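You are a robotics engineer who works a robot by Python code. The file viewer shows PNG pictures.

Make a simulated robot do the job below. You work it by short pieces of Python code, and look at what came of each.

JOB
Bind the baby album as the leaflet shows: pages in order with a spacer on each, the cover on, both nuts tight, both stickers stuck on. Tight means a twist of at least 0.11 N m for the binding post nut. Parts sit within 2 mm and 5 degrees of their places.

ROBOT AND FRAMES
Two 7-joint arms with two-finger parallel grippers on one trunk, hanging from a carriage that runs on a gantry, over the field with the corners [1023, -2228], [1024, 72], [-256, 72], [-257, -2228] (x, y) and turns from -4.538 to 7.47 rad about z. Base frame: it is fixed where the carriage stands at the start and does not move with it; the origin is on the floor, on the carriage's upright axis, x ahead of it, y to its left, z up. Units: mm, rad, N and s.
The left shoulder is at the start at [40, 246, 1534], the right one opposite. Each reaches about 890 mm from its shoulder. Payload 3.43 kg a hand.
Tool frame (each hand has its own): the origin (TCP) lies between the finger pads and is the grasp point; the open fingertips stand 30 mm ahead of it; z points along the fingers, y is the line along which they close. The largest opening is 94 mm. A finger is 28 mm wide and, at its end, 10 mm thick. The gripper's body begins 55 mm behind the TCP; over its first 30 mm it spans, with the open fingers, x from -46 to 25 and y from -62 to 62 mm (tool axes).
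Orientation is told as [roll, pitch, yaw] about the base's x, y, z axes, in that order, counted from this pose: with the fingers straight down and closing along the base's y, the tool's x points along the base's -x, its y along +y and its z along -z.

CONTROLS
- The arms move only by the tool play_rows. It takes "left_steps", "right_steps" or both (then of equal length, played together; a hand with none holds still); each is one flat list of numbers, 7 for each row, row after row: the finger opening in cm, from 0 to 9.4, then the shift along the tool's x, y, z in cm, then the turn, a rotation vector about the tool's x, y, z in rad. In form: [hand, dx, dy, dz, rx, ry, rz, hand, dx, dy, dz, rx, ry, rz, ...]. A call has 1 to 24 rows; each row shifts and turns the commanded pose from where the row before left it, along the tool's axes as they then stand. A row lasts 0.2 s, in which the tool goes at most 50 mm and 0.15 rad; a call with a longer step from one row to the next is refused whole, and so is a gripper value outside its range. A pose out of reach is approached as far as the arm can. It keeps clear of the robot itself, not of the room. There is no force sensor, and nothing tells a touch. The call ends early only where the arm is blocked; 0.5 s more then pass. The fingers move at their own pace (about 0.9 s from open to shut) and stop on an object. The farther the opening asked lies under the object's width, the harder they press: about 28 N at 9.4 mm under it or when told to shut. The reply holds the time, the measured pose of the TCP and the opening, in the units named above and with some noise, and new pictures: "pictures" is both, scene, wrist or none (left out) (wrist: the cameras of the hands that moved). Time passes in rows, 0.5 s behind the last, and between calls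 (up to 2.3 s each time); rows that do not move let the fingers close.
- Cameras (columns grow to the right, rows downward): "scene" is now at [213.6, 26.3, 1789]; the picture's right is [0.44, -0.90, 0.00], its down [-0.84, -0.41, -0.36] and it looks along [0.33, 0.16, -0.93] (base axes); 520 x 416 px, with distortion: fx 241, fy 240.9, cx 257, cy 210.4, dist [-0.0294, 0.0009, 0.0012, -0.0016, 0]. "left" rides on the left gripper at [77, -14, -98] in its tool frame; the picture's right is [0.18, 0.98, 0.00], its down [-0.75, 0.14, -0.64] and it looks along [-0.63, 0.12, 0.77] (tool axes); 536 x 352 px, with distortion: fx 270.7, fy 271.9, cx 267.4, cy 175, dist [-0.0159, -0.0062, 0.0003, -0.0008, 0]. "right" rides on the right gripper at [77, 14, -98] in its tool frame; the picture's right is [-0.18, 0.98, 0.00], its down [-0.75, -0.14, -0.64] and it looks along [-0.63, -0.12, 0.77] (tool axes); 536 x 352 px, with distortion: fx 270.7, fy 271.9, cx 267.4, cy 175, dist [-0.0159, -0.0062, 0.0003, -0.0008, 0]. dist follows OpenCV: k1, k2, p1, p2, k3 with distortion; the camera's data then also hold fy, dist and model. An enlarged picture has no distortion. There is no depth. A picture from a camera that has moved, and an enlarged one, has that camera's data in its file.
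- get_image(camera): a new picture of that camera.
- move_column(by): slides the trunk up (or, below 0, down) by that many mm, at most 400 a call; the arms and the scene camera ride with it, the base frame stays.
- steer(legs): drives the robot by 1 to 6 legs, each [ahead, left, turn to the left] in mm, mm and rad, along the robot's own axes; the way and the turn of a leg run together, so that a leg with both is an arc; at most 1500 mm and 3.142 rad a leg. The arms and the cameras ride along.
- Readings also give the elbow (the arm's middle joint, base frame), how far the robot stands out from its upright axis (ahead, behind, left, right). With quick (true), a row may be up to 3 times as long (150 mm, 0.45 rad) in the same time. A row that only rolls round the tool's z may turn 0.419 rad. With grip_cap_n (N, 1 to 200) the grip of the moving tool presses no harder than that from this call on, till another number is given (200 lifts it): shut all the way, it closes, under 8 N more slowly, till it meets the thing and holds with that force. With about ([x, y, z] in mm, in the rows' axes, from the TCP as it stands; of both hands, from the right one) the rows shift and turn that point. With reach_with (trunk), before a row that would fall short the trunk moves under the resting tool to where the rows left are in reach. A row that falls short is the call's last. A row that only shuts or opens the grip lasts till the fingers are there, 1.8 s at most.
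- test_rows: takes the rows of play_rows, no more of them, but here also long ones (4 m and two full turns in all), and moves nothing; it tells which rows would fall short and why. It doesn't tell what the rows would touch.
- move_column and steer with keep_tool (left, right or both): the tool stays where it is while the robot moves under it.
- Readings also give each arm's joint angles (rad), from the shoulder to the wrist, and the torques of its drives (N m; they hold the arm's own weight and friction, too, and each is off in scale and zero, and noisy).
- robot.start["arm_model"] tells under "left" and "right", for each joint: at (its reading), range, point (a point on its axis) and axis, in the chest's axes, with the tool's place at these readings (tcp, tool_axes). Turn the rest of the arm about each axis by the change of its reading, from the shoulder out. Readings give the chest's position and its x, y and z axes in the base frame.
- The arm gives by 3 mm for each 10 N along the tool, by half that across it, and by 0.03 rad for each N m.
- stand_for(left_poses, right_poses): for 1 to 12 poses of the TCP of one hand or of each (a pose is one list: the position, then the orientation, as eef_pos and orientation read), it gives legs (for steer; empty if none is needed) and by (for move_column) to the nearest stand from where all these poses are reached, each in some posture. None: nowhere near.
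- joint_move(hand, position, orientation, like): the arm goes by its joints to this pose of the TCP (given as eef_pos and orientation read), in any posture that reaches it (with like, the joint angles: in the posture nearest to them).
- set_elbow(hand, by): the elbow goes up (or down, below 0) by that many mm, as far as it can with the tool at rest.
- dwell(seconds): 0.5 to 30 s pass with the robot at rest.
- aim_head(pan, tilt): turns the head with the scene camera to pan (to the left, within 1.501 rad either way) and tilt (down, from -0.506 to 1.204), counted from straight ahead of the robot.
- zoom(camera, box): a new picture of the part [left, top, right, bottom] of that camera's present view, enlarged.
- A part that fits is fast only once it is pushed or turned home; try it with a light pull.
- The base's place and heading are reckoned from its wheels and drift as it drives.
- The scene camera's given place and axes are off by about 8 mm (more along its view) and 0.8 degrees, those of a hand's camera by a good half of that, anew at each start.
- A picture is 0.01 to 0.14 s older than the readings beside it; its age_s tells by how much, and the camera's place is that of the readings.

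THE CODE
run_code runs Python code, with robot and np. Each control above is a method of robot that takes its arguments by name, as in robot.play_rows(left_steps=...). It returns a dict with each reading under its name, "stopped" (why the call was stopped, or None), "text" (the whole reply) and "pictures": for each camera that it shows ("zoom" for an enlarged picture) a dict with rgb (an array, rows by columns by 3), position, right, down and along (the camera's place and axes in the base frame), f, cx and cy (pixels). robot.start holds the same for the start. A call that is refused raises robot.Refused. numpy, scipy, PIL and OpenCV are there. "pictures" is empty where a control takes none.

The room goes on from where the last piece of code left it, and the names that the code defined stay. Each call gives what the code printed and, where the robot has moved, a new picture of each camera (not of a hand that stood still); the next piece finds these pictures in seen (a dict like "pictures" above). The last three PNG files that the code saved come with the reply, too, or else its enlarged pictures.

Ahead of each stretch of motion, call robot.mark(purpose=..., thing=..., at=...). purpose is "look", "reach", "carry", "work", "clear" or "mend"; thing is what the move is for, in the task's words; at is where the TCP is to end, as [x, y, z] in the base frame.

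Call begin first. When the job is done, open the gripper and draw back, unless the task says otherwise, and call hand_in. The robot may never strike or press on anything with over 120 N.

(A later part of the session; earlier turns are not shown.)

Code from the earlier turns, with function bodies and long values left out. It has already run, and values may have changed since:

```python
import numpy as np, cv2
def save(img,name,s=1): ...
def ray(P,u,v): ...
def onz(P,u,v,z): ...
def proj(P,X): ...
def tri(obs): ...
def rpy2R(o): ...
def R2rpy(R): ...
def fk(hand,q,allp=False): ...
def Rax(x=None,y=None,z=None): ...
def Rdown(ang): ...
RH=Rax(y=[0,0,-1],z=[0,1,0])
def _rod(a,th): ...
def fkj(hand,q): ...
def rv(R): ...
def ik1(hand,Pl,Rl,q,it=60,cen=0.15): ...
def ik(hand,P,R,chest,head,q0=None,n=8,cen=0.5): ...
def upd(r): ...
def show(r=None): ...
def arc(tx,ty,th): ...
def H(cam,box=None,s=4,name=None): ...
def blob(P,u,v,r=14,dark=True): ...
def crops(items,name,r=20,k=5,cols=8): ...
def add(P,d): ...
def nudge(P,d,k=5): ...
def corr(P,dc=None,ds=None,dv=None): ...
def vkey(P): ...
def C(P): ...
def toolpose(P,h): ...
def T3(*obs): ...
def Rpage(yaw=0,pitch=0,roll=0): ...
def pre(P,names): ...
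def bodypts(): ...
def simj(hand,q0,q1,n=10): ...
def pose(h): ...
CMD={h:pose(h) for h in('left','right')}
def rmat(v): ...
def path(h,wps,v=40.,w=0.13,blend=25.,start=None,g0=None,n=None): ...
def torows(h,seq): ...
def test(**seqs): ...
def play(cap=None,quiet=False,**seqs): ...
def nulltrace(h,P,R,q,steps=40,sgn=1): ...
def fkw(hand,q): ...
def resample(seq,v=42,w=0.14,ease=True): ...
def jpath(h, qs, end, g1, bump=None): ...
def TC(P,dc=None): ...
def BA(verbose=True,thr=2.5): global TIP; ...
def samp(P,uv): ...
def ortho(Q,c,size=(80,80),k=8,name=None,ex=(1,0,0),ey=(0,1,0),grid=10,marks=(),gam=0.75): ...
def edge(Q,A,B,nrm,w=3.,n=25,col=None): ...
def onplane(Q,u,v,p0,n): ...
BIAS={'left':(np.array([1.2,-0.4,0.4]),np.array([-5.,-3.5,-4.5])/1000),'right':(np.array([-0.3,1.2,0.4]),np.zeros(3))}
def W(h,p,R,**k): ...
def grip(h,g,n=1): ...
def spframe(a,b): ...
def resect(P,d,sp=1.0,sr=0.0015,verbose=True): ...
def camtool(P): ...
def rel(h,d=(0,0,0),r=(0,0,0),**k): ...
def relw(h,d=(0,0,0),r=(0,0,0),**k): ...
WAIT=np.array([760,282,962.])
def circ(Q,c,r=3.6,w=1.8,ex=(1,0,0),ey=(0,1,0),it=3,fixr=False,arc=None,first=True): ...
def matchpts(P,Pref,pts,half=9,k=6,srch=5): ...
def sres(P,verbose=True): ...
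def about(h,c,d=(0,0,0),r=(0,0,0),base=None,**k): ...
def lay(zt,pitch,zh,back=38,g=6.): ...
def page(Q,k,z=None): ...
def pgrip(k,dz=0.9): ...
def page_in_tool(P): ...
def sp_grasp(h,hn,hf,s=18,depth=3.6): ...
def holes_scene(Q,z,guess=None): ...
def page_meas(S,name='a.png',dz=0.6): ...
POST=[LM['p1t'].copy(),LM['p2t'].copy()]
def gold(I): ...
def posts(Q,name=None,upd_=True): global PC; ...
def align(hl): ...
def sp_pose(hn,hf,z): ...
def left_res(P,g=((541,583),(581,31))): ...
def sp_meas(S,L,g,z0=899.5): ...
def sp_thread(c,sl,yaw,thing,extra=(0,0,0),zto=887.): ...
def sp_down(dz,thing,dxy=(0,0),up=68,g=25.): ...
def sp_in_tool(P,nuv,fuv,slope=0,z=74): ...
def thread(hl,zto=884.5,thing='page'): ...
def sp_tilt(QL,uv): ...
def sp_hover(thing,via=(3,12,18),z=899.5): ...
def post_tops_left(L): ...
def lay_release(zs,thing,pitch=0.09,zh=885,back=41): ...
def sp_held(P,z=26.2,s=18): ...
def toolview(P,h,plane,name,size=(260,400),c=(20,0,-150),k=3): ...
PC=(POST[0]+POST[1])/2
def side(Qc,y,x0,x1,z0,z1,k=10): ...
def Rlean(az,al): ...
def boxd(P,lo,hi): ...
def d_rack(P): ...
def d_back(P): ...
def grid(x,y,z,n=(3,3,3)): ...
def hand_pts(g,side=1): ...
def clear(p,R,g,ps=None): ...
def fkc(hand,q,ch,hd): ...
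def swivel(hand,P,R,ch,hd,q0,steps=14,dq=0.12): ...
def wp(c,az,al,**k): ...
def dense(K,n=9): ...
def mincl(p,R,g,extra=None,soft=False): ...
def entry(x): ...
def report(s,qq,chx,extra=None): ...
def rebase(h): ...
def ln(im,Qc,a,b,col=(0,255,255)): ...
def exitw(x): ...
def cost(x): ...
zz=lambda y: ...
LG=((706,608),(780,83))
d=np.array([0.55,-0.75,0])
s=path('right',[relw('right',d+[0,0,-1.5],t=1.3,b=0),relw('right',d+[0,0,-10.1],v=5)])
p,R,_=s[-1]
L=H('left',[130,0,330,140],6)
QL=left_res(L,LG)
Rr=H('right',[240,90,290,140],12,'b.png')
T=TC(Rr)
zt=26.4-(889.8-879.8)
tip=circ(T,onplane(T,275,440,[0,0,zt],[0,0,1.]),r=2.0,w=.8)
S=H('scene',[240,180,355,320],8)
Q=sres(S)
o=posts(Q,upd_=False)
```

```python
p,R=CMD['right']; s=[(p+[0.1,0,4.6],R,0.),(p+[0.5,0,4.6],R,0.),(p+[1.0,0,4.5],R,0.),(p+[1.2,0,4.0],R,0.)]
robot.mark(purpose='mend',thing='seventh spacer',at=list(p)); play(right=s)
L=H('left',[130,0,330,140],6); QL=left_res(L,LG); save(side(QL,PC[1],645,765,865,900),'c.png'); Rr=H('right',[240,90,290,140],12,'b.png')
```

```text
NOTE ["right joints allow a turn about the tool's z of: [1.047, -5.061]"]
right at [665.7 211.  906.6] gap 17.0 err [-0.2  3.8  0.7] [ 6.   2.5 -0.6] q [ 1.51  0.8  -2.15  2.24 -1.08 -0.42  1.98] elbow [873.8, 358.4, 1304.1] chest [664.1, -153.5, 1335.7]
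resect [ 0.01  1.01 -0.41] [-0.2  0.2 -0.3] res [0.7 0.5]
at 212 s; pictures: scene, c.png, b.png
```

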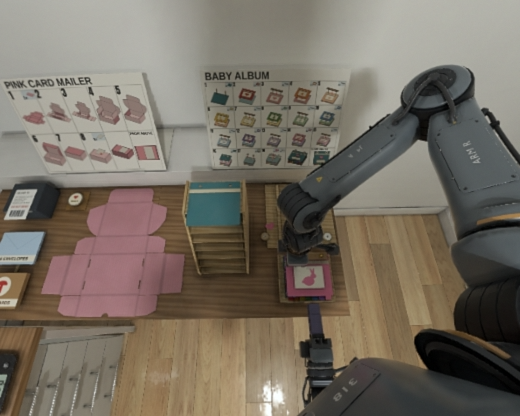

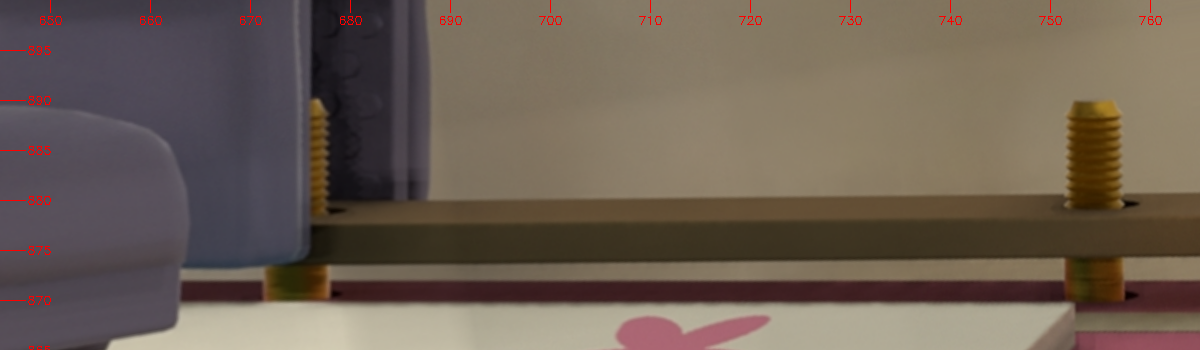

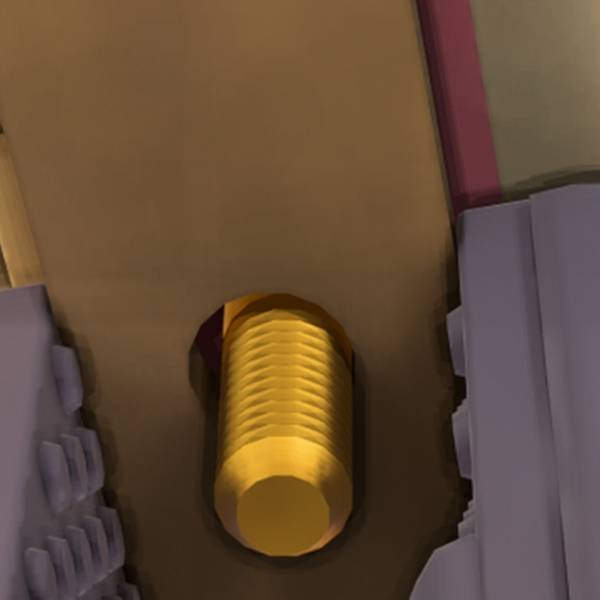

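```python
s=path('right',[about('right',[674,210,879],[-0.3,-0.3,-4.7],[0,0.008,0],v=3)]); p,R,_=s[-1]
robot.mark(purpose='carry',thing='seventh spacer',at=list(p)); play(right=s)
L=H('left',[130,0,330,140],6); QL=left_res(L,LG); sv=side(QL,PC[1],645,765,865,900); save(sv,'c.png')
a,b,e=edge(QL,[685,PC[1]-9,874.3],[745,PC[1]-9,874.3],[0,0,1],w=2.0,n=40); print(a,b,e)
```

```text
NOTE ["right joints allow a turn about the tool's z of: [1.047, -5.061]"]
right at [665.7 209.9 902.9] gap 17.0 err [-0.1  3.   1.7] [7.1 4.5 2.4] q [ 1.5   0.8  -2.15  2.23 -1.06 -0.43  1.97] elbow [874.6, 364.3, 1301.1] chest [664.1, -153.6, 1335.7]
resect [ 0.03  1.01 -0.66] [-0.3  0.2 -0.3] res [0.7 0.5]
[685.    201.209 874.372] [745.    201.209 874.526] 0.01
at 213 s; pictures: scene, right, c.png
```

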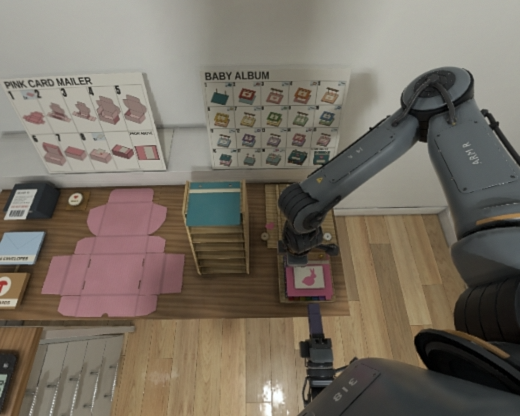

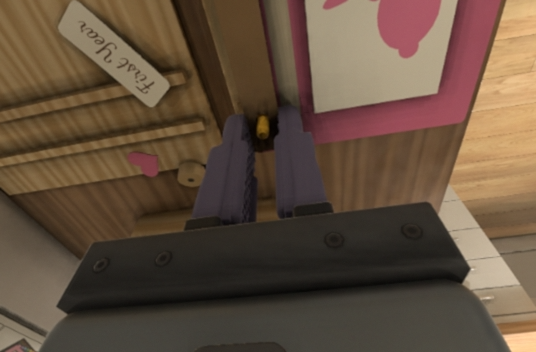

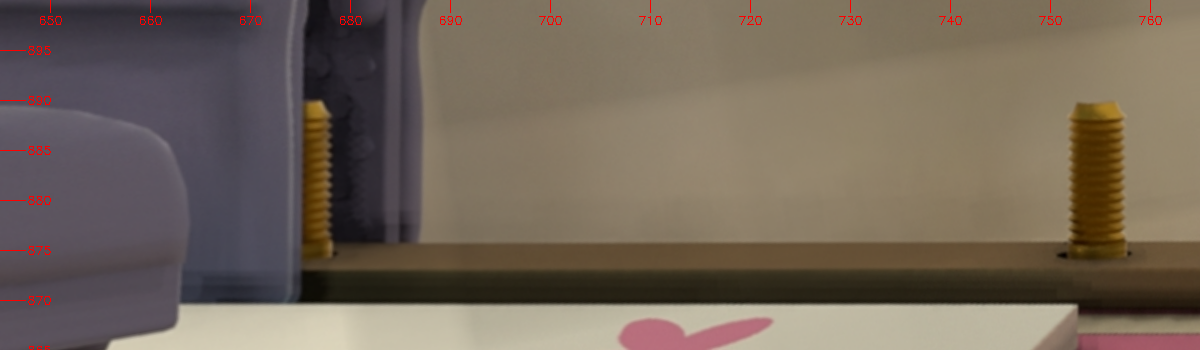

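```python
p,R=CMD['right']; BIAS['right']=(np.array([0.3,1.6,1.0]),np.array([0.005,0.005,0.]))
sR=[(p,R,25.)]*2+path('right',[dict(p=p+[0,0,52],R=R,g=30,b=14),W('right',WAIT,Rdown(0),g=40)],start=(p,R),g0=25.,v=28)
robot.mark(purpose='clear',thing='seventh spacer',at=list(WAIT)); play(right=sR); ZS=874.1
L=H('left',[130,0,330,140],6); QL=left_res(L,LG); save(side(QL,PC[1],645,765,865,900),'c.png')
BIAS['left']=(np.array([0.3,3.0,0.9]),np.array([-0.002,-0.005,-0.003]))
pp=np.array([458.8,253.6-12.5,1037.5]); Rp=RH
sL=path('left',[W('left',[600,60,985],Rp,b=70,g=12),W('left',[pp[0],165,pp[2]],Rp,b=35,g=16),W('left',pp-[0,25,0],Rp,b=0,v=30),W('left',pp,Rp,g=16,v=14)])
sL+=[(sL[-1][0],sL[-1][1],0.)]
r=test(left=sL)
if 'short' not in r['text']:
    robot.mark(purpose='reach',thing='cover',at=list(pp)); play(left=sL)
    L=H('left',[150,20,400,220],3,'b.png'); S=H('scene',[150,165,360,345],6,'a.png'); Q=sres(S); posts(Q)
```

```text
NOTE ["right joints allow a turn about the tool's z of: [1.396, -4.538]"]
right at [759.6 280.4 961.3] gap 39.9 err [-0.1  0.   0.3] [ 4.   4.  -2.6] q [ 1.71  1.26 -2.17  2.31 -1.19 -0.28  1.62] elbow [1020.1, 314.7, 1339.3] chest [664.2, -153.6, 1335.7]
resect [-0.13  0.99 -0.54] [-0.2  0.3 -0.2] res [0.7 0.6]
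14 rows: every row is in reach
NOTE ["left joints allow a turn about the tool's z of: [5.236, -1.571]"]
left at [ 457.7  240.5 1038.6] gap 2.1 err [-0.8  2.4  2. ] [-4.8 -6.  -1.6] q [ 0.07  0.35 -1.    1.98  0.39 -0.23  1.74] elbow [340.1, -286.5, 1009.5] chest [664.2, -153.6, 1335.2]
11 refs resect [0.05 0.36 0.11] [ 0.2 -0.1  0.4] res [0.4 0.2 0.6 0.9 0.4 0.5 0.3 0.2 0.7 0.1 0.3]
posts [674.27 210.71 889.8 ] [754.11 210.26 889.8 ] 79.84
at 220 s; pictures: scene, right, left, c.png, b.png, a.png
```

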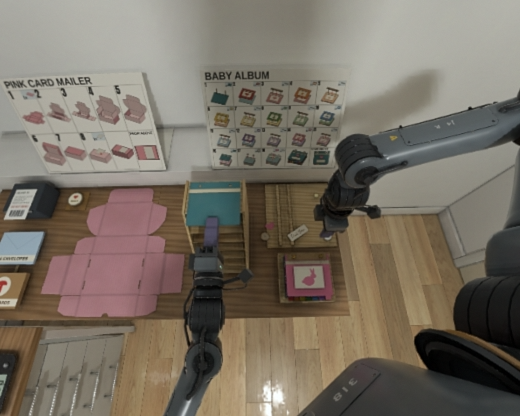

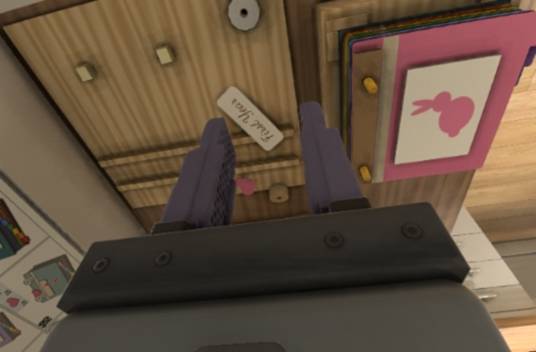

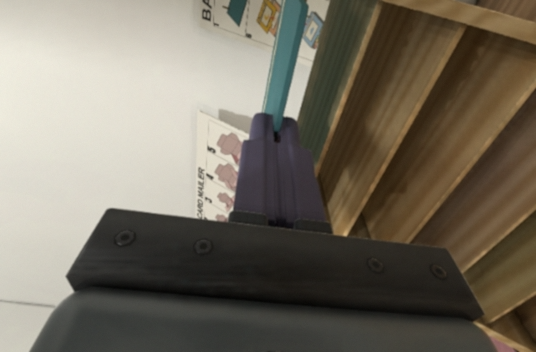

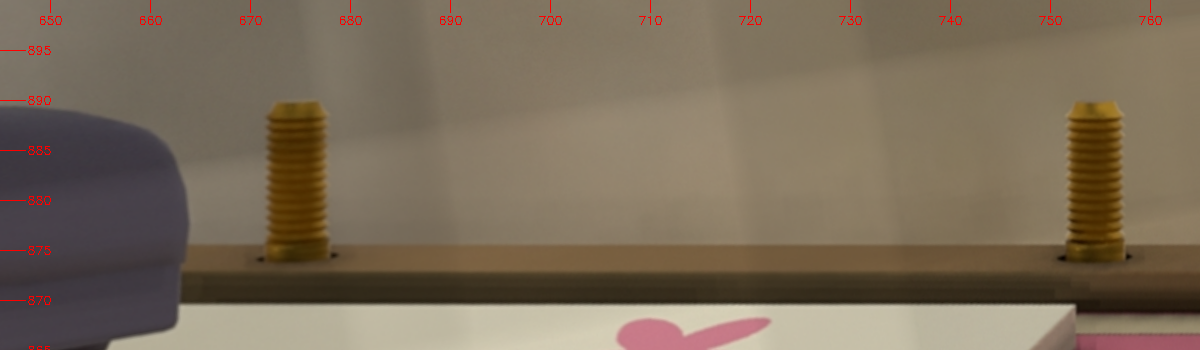

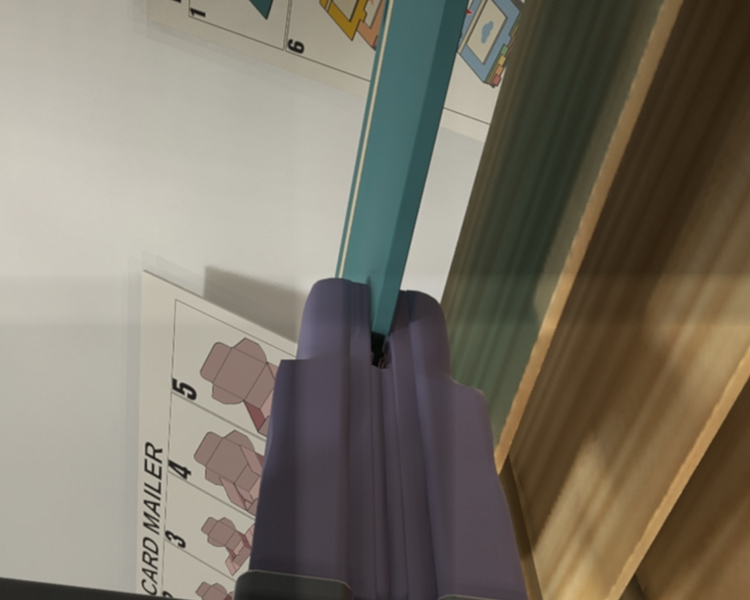

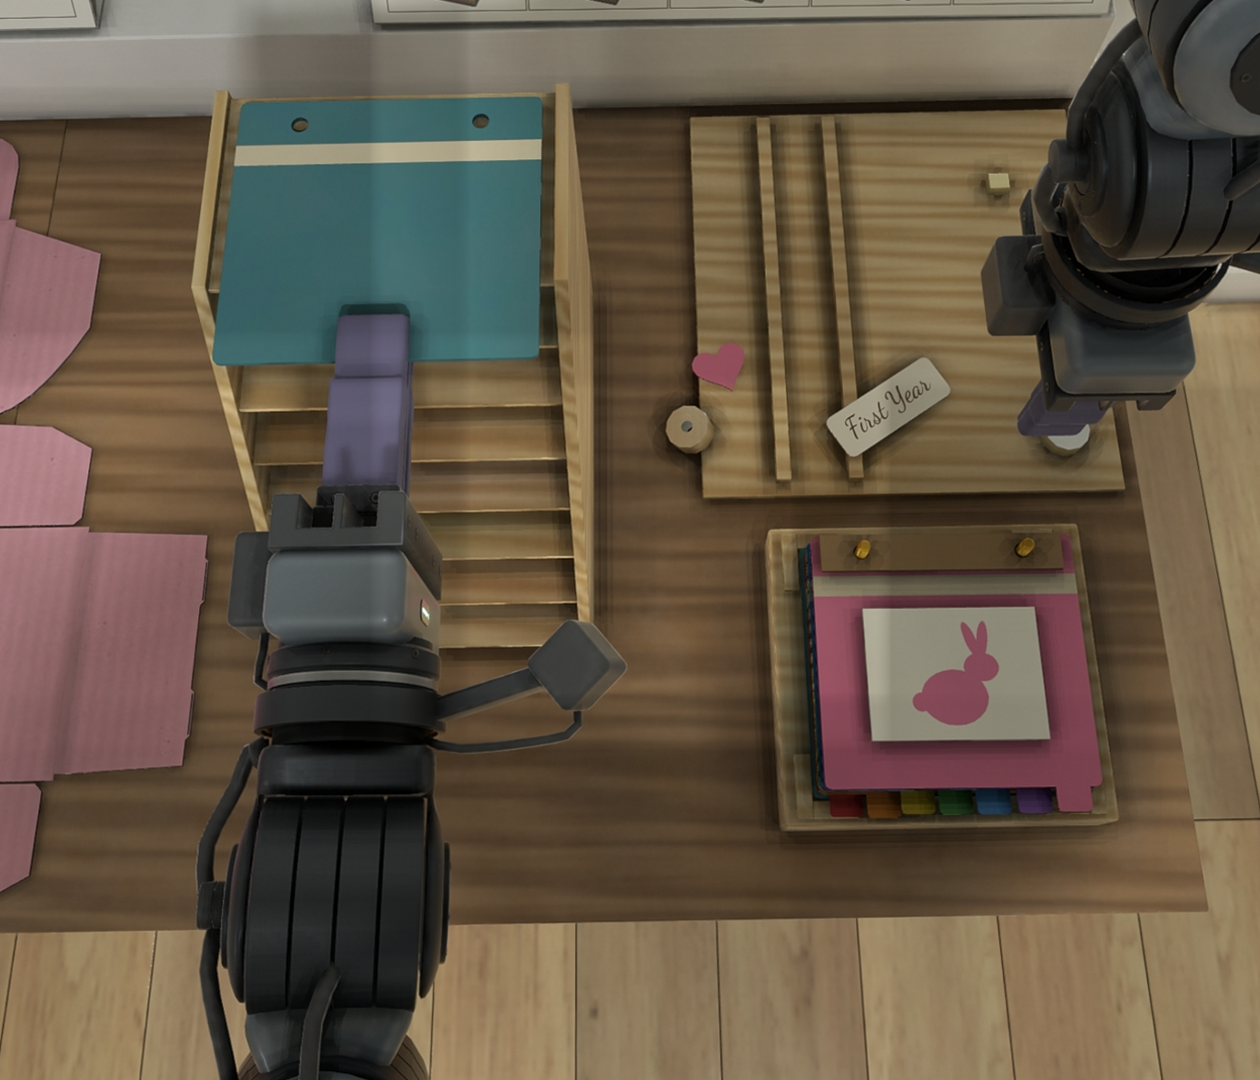

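```python
hov=np.array([PC[0],PC[1]-125.3,898.5]); BIAS['left']=(np.array([-0.2,2.0,0.8]),np.array([-0.001,-0.003,-0.002]))
s=path('left',[relw('left',[0,-8,3],v=12,b=3),W('left',[459,100,1042],RH,b=22,v=34),W('left',[600,74,1000],RH,b=40),W('left',hov+[-8,-3,20],RH,b=16),W('left',hov,RH,v=14)])
for p,R,g in s: print(p.round(1),(p+R@[67,0,137]).round(1))
r=test(left=s)
if 'short' not in r['text']:
    robot.mark(purpose='carry',thing='cover',at=list(hov)); play(left=s)
    S=H('scene',[240,180,355,320],8,'b.png'); hl=page_meas(S,dz=1.4); print(align(hl))
    L=H('left',[230,0,330,140],6,'c.png')
```

```text
[ 458.5  232.7 1038.6] [ 525.1  369.9 1038.6]
[ 458.6  206.1 1039.9] [ 525.2  343.3 1039.8]
[ 458.8  173.9 1040.3] [ 525.4  311.1 1040.2]
[ 459.   141.8 1040.7] [ 525.6  278.9 1040.6]
[ 460.5  110.  1040.7] [ 527.2  247.1 1040.6]
[ 482.    93.8 1034.4] [ 548.7  230.9 1034.4]
[ 517.7   87.2 1023.8] [ 584.4  224.4 1023.7]
[ 553.4   80.6 1013.1] [ 620.1  217.8 1013.1]
[ 588.3   75.2 1000.9] [ 655.   212.4 1000.8]
[620.6  73.9 983. ] [687.4 211.  982.9]
[650.8  75.9 960.4] [717.5 213.  960.3]
[680.7  78.2 937.4] [747.4 215.3 937.3]
[703.5  80.2 918.5] [770.2 217.3 918.5]
[712.   82.3 903.8] [778.7 219.4 903.7]
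[714.4  83.2 897.7] [781.1 220.3 897.6]
15 rows: every row is in reach
NOTE ["left joints allow a turn about the tool's z of: [4.887, -1.92]"]
left at [713.2  85.7 899.7] gap 2.1 err [-1.2  2.5  2. ] [-2.8 -5.  -2.4] q [-0.42  0.08 -1.29  1.53  0.66  0.42  1.41] elbow [518.7, -371.2, 1019.5] chest [664.3, -153.5, 1335.6]
9 refs resect [-0.03  0.59 -0.22] [ 0.3 -0.   0.1] res [0.3 0.4 0.6 0.9 0.6 0.3 0.5 0.4 0.4]
[(array([675.137, 210.685, 901.1  ]), 3.68, 0.04), (array([754.992, 210.818, 901.1  ]), 3.69, 0.04)] pitch 79.86 z by pitch 899.9
(array([715.065, 210.751, 901.1  ]), array([-0.872, -0.269,  0.   ]), np.float64(-0.007314132888096541))
at 223 s; pictures: scene, left, b.png, a.png, c.png
```

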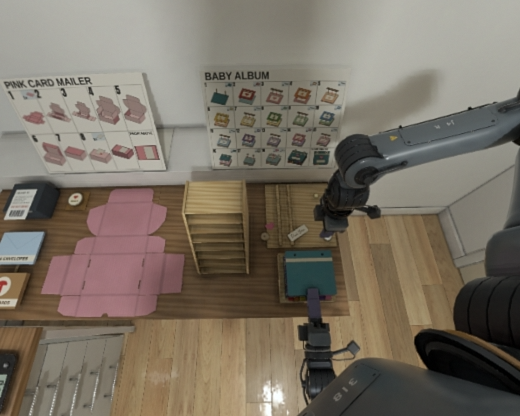

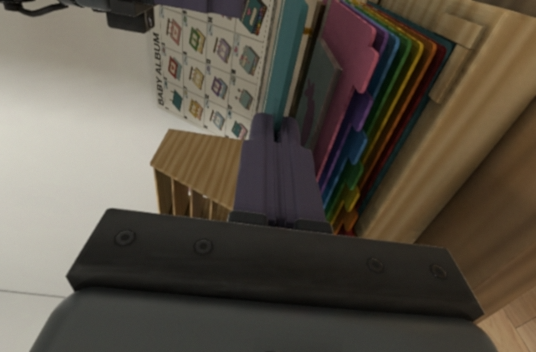

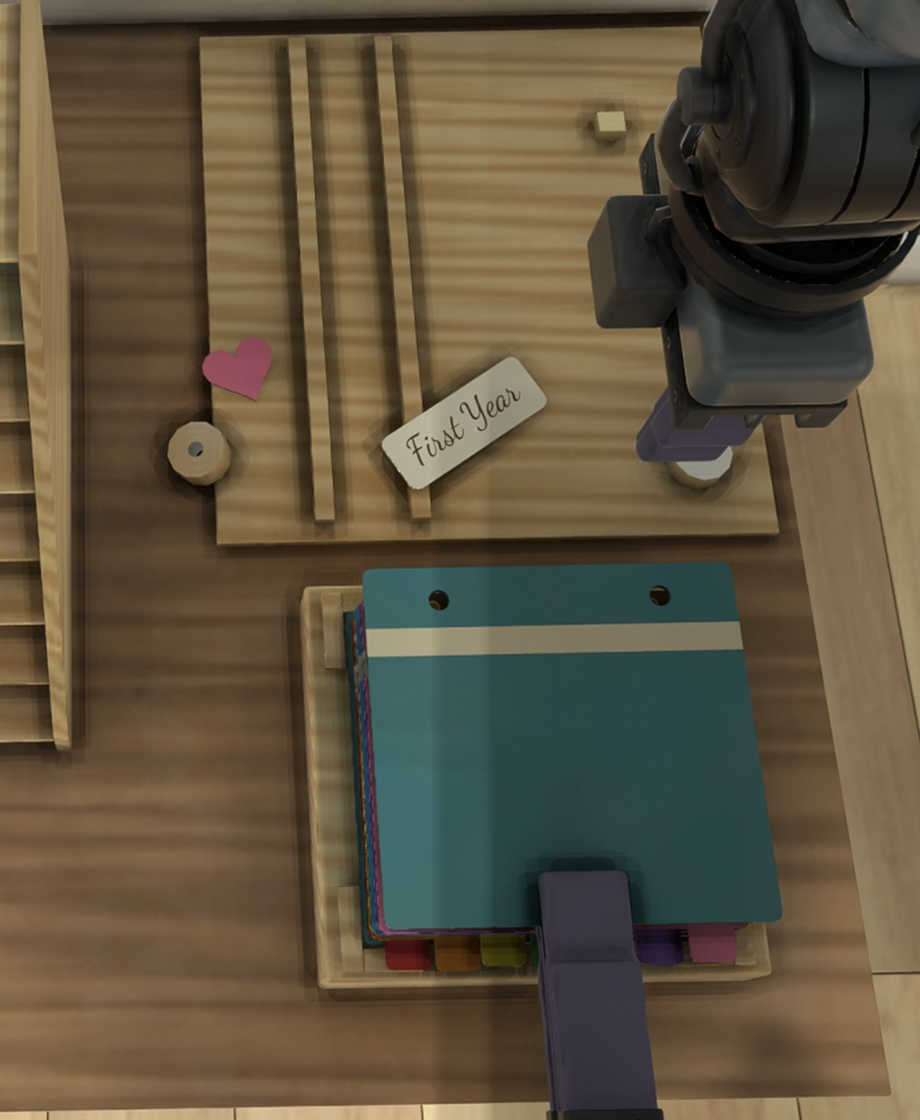

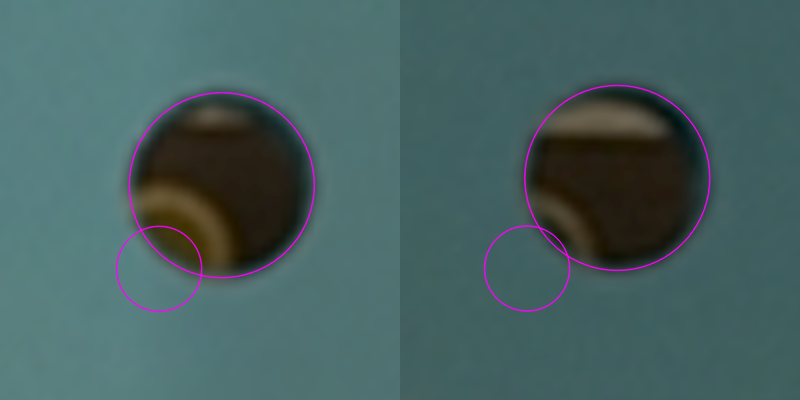

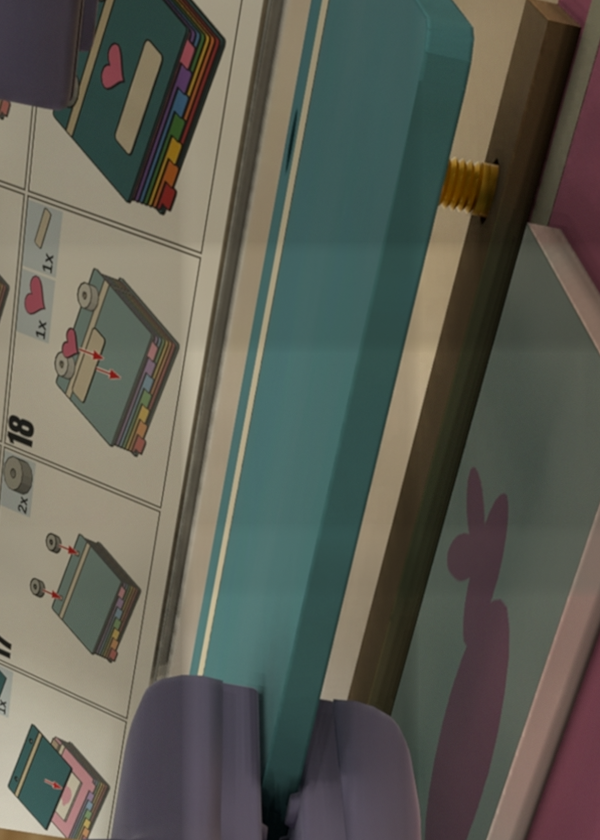

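```python
hl=[h+[0.15,0.2,-0.8] for h in hl]
Rr=thread(hl,thing='cover',zto=886.3)
Rr=H('right',[330,60,410,200],8,'a.png')
```

```text
fix [-1.022 -0.469  0.   ] -0.007314132888096541
NOTE ["left joints allow a turn about the tool's z of: [4.887, -1.92]"]
left at [713.3  84.3 884.3] gap 2.1 err [0.9 1.6 0.6] [-4.8 -5.  -2.3] q [-0.4   0.08 -1.29  1.48  0.67  0.44  1.45] elbow [516.5, -364.1, 1019.9] chest [664.2, -153.6, 1335.9]
at 224 s; pictures: scene, left, b.png, a.png
```

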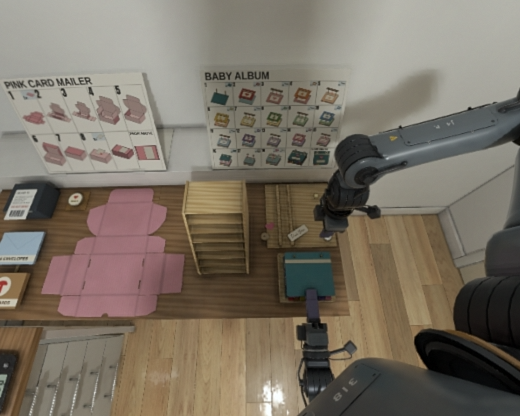

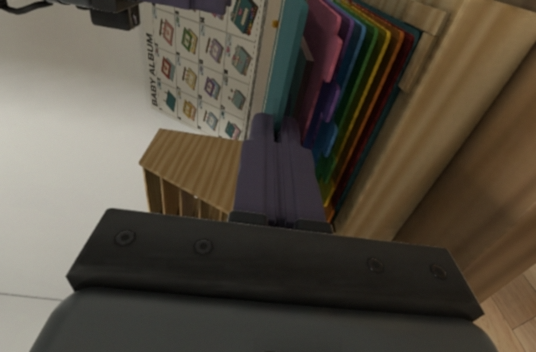

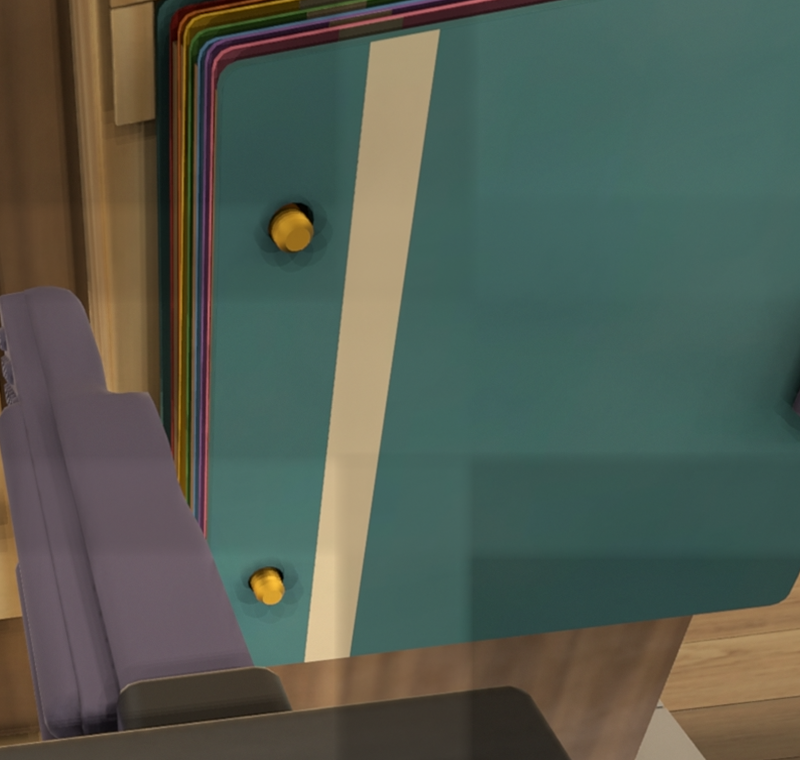

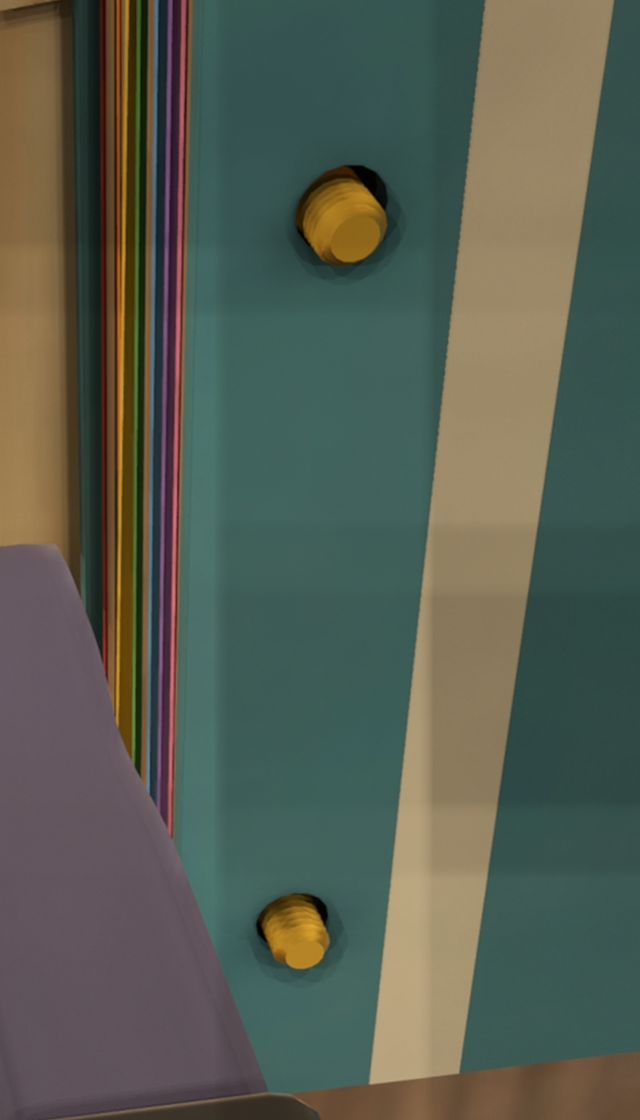

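```python
def covfit(Rr,tips,zg,show_=True):
    Qr=resect(Rr,{tuple(POST[1]):tips[0],tuple(POST[0]):tips[1]},verbose=False)
    S=H('scene',[270,240,345,275],10); S8=H('scene',[240,180,355,320],8); Q=sres(S8,verbose=False)
    ims=[]
    for z in zg:
        eb=edge(Q,[660,222.4,z],[770,222.4,z],[0,1,0],w=2); er=edge(Q,[781.2,190,z],[781.2,216,z],[1,0,0],w=2)
        ebr=edge(Qr,[690,222.4,z-1.5],[770,222.4,z-1.5],[0,1,0],w=2.5,col=(1,-.7,-.3))
        print(z,'scene rear',eb[0][1].round(2),eb[1][1].round(2),'right',((er[0]+er[1])[0]/2).round(2))
        ims.append(np.hstack([ortho(Qc,[p[0],p[1],z],(14,14),22,grid=0,marks=[(p[0],p[1],z,3.0),(p[0],p[1],z,3.7)]) for Qc in(Qr,Q) for p in POST]))
    save(np.vstack(ims),'b.png'); print(POST)
covfit(Rr,((357,238),(304,955)),(885.0,886.0))
```

```text
885.0 scene rear 222.81 221.97 right 782.09
886.0 scene rear 222.54 221.73 right 781.78
[array([674.193, 210.709, 889.8  ]), array([754.192, 210.257, 889.8  ])]
at 224 s; pictures: b.png
```

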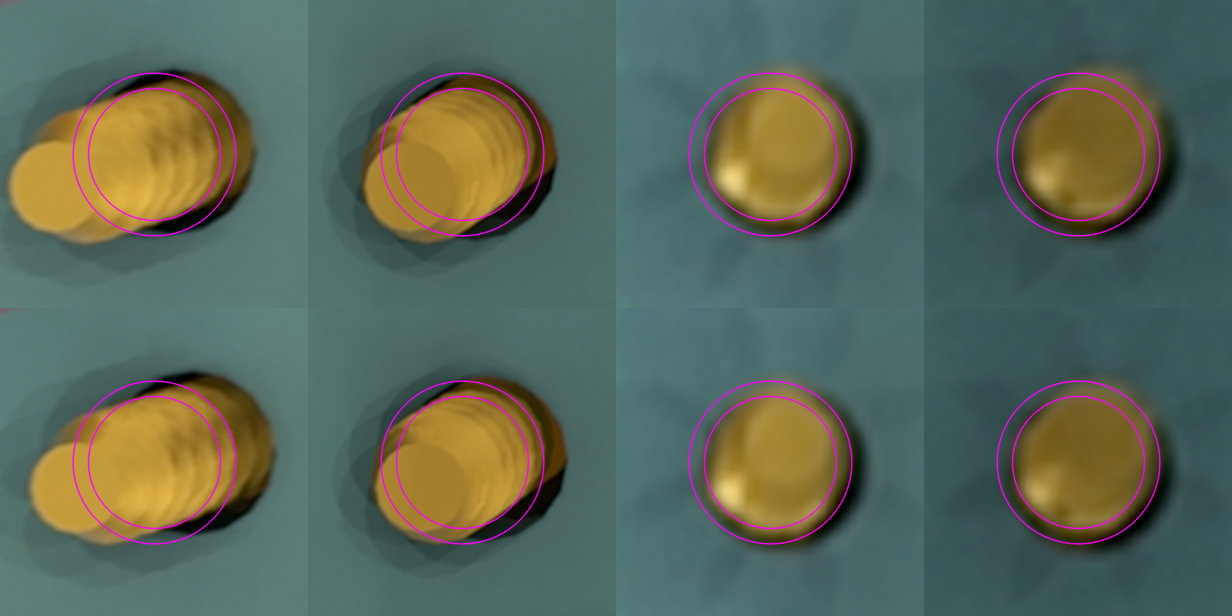

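```python
hc=np.array([PC[0],PC[1],883.5]); s=[]
for t,tx in((0.1,.8),(.35,1),(.65,1),(.88,1),(1,1)):
    a=about('left',hc,[-0.8*tx,0,-7.5*t],[-0.064*t,0,0]); s.append((a['p'],a['R'],0.))
robot.mark(purpose='carry',thing='cover',at=list(s[-1][0])); play(left=s)
Rr=H('right',[330,60,410,200],8,'a.png'); covfit(Rr,((357,238),(304,955)),(877.7,878.8))
```

```text
NOTE ["left joints allow a turn about the tool's z of: [4.887, -1.92]"]
left at [712.1  85.  885. ] gap 2.1 err [0.5 2.  0.6] [ 1.2 -3.7 -3.1] q [-0.41  0.09 -1.29  1.53  0.66  0.35  1.43] elbow [516.4, -367.9, 1020.7] chest [664.2, -153.6, 1335.9]
877.7 scene rear 223.89 222.88 right 782.72
878.8 scene rear 223.6 222.61 right 782.39
[array([674.193, 210.709, 889.8  ]), array([754.192, 210.257, 889.8  ])]
at 226 s; pictures: scene, left, a.png, b.png
```

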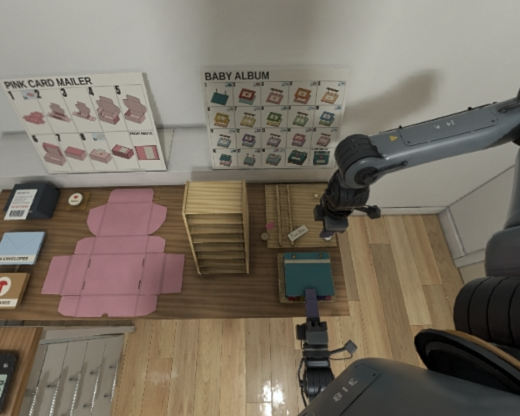

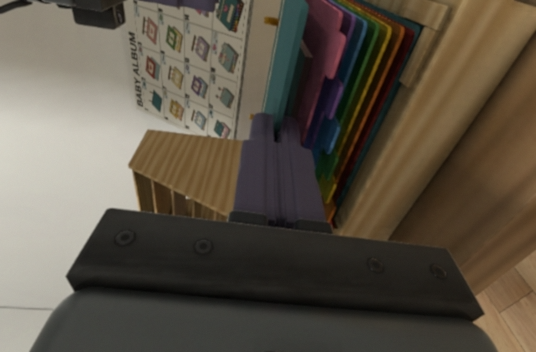

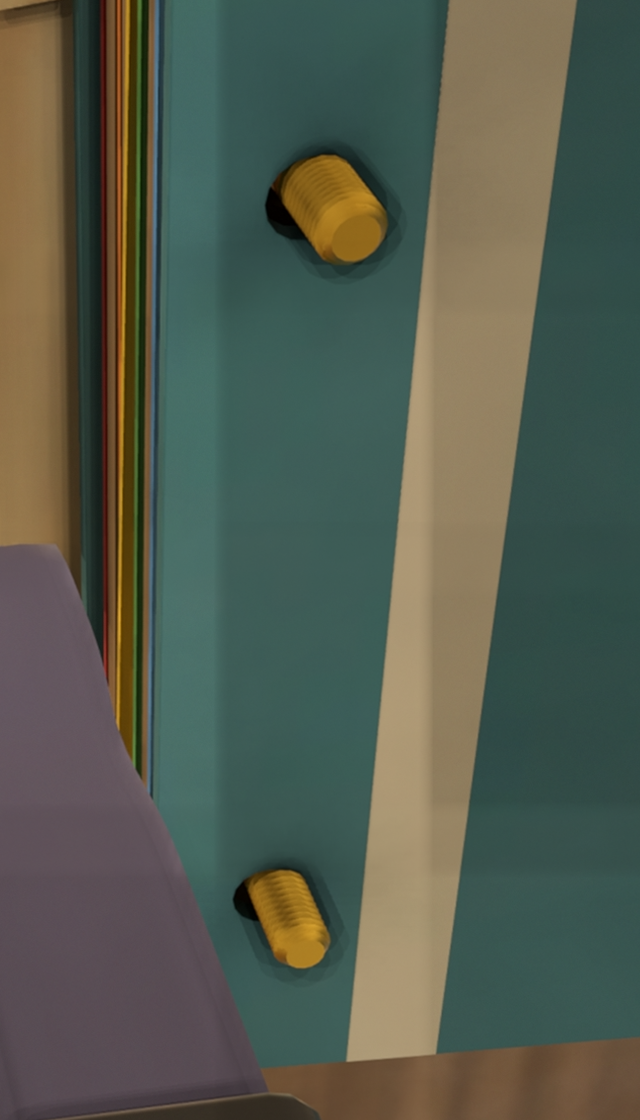

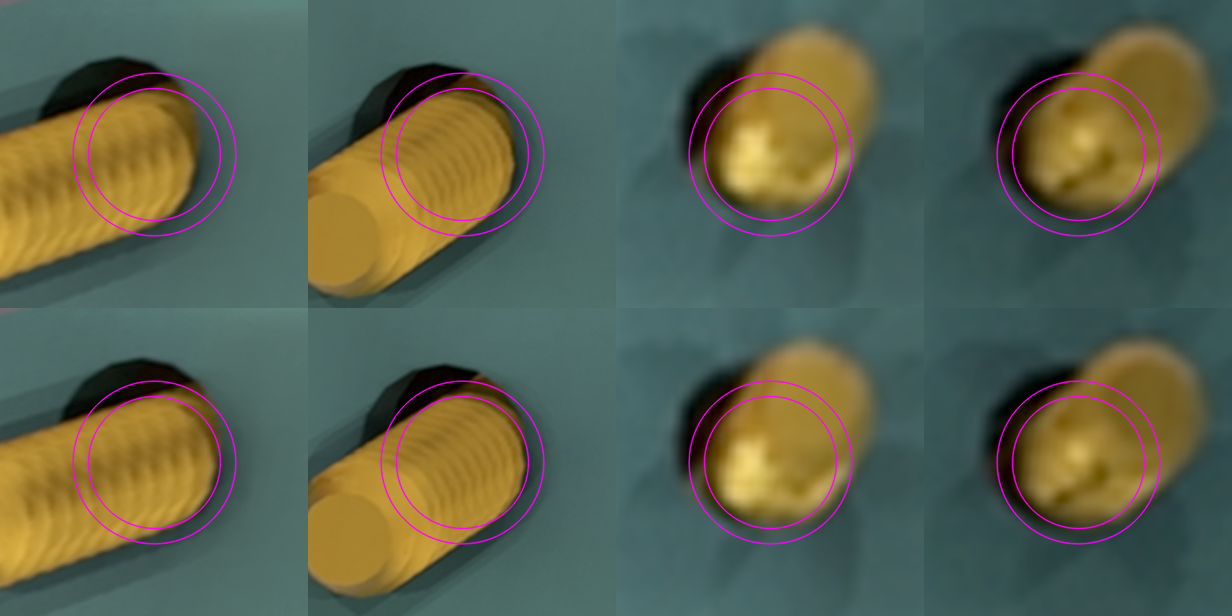

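```python
p,R=CMD['left']; s=[(p+np.array([0.65,-0.95,0])*t,R,0.) for t in(.5,1)]+[(p+np.array([0.65,-0.95,-0.5]),R,0.)]
robot.mark(purpose='carry',thing='cover',at=list(s[-1][0])); play(left=s)
Rr=H('right',[330,60,410,200],8,'a.png'); covfit(Rr,((357,238),(304,955)),(877.7,878.8))
```

```text
NOTE ["left joints allow a turn about the tool's z of: [4.887, -1.92]"]
left at [712.3  84.1 886.3] gap 2.1 err [0.  2.1 2.4] [-2.8 -4.6 -4.1] q [-0.41  0.09 -1.29  1.53  0.66  0.35  1.42] elbow [516.4, -367.9, 1020.7] chest [664.2, -153.7, 1335.9]
877.7 scene rear 222.62 222.67 right 782.68
878.8 scene rear 222.35 222.42 right 782.36
[array([674.193, 210.709, 889.8  ]), array([754.192, 210.257, 889.8  ])]
at 226 s; pictures: scene, a.png, b.png
```

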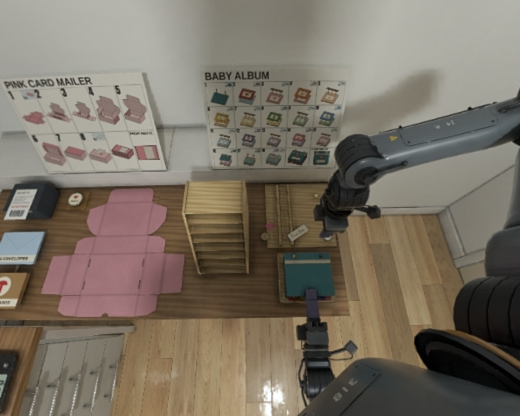

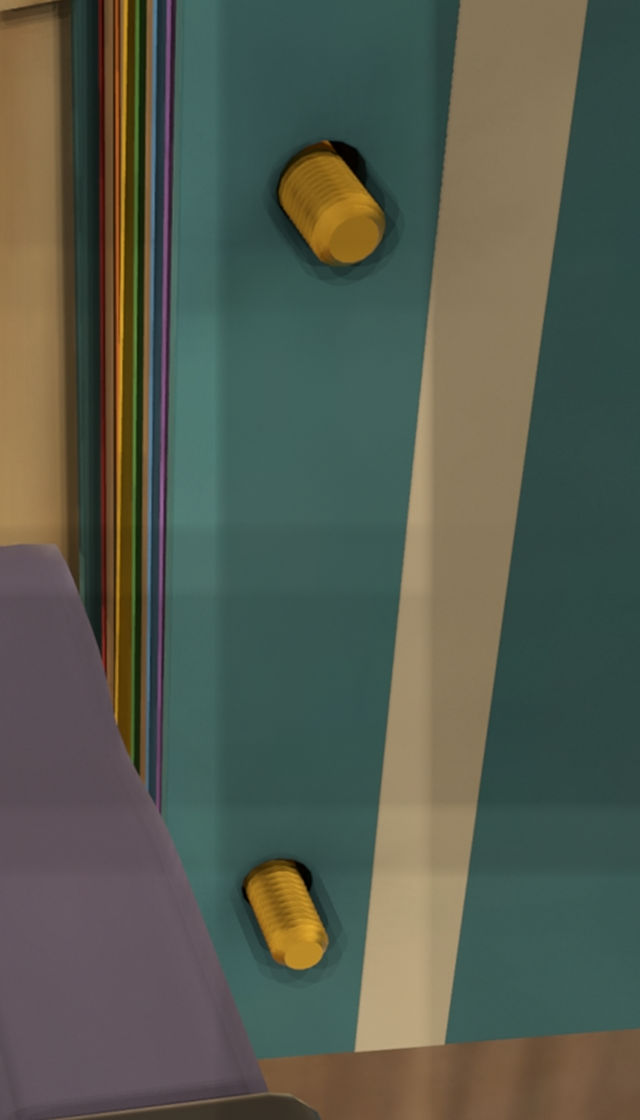

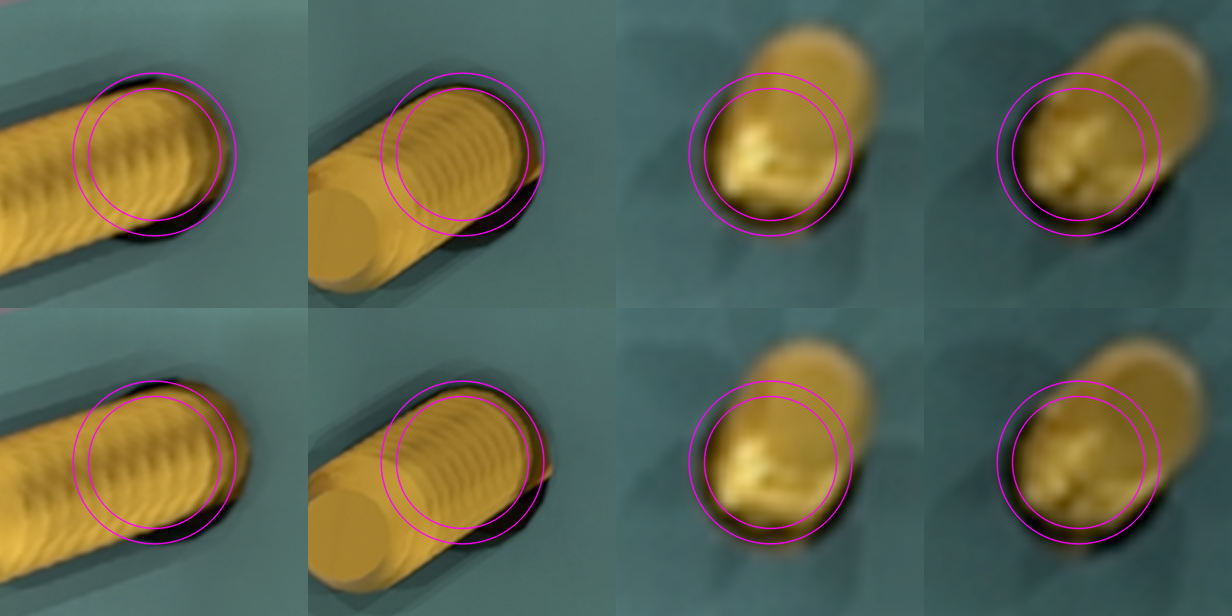

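```python
L=H('left',[240,0,320,60],12,'b.png'); QL=C(L); save(side(QL,PC[1],735,775,868,896,k=24),'c.png')
```

```text
at 226 s; pictures: b.png, c.png
```

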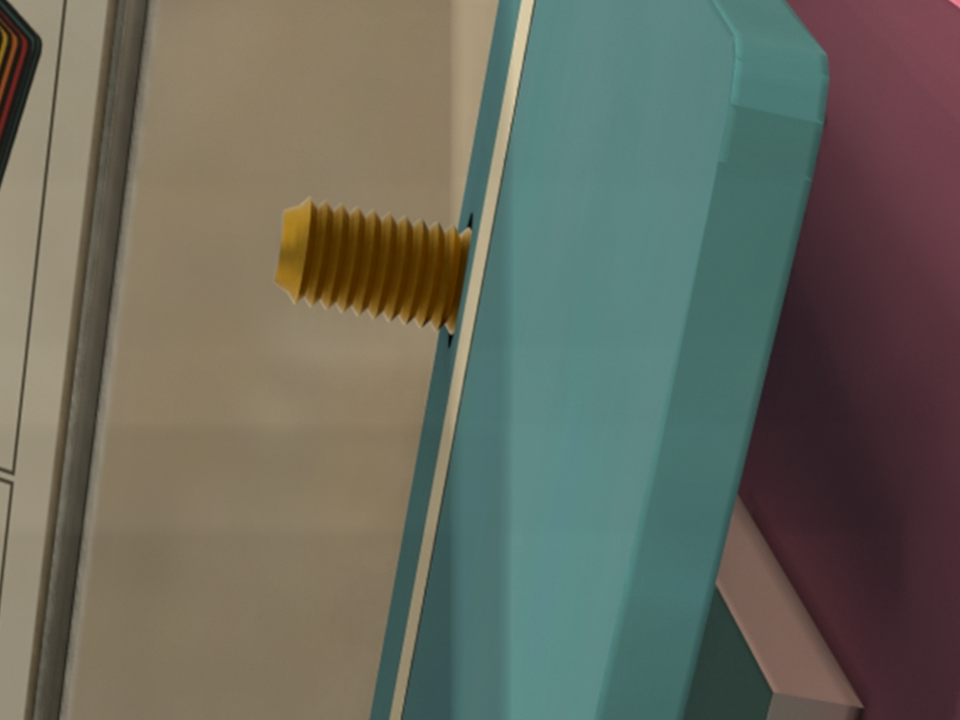

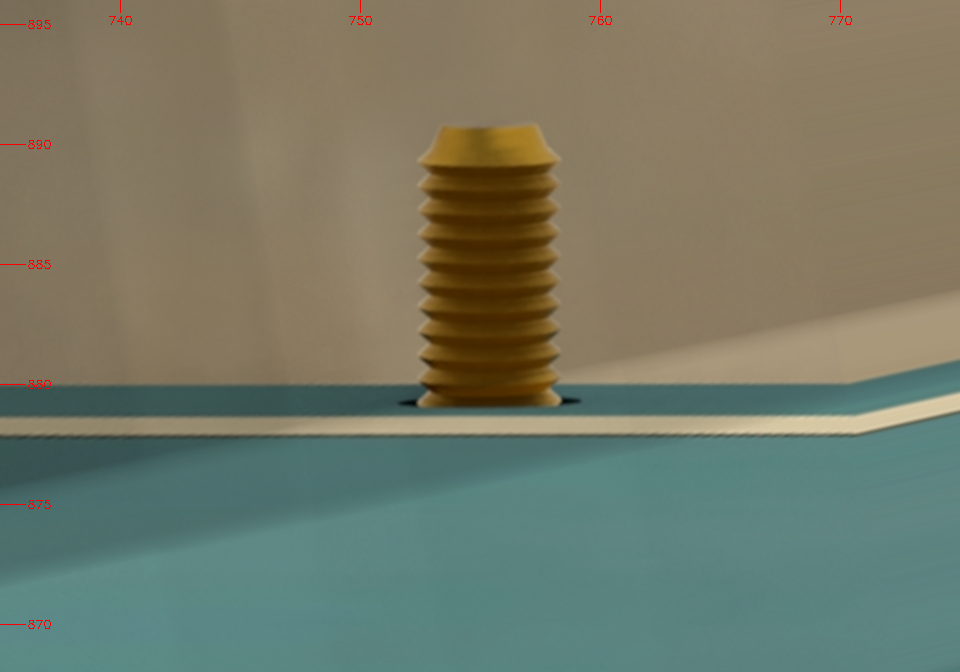

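```python
a=about('left',pose('left')[0],[0,0,0.2],[-0.008,0,0]); p,R=a['p'],a['R']
s=[(p,R,0.),(p,R,0.),(p+[0,0,1.0],R,7.5),(p+[0,0,2.0],R,7.5),(p+[0,0,2.0],R,7.5)]
s+=path('left',[dict(p=p+[0,0,2.0]-R[:,2]*41,R=R,g=7.5)],start=s[-1][:2],g0=7.5,v=14)
robot.mark(purpose='clear',thing='cover',at=list(s[-1][0])); play(left=s)
L=H('left',[200,0,340,140],7,'b.png'); save(side(C(L),PC[1],645,775,862,900),'c.png')
S=H('scene',[240,180,355,320],8,'a.png'); Q=sres(S); posts(Q)
```

```text
NOTE ["left joints allow a turn about the tool's z of: [4.712, -2.094]"]
left at [711.9  43.4 890.7] gap 7.9 err [-0.2  2.3  1.7] [-1.8 -4.6 -5.1] q [-0.48  0.16 -1.31  1.6   0.69  0.38  1.4 ] elbow [509.5, -398.7, 1031.4] chest [664.2, -153.5, 1335.9]
9 refs resect [ 0.01  0.58 -0.26] [ 0.2 -0.   0.1] res [0.2 0.3 0.6 1.  0.6 0.3 0.4 0.4 0.5]
posts [674.25 210.77 889.8 ] [754.1  210.45 889.8 ] 79.85
at 228 s; pictures: scene, left, b.png, c.png, a.png
```

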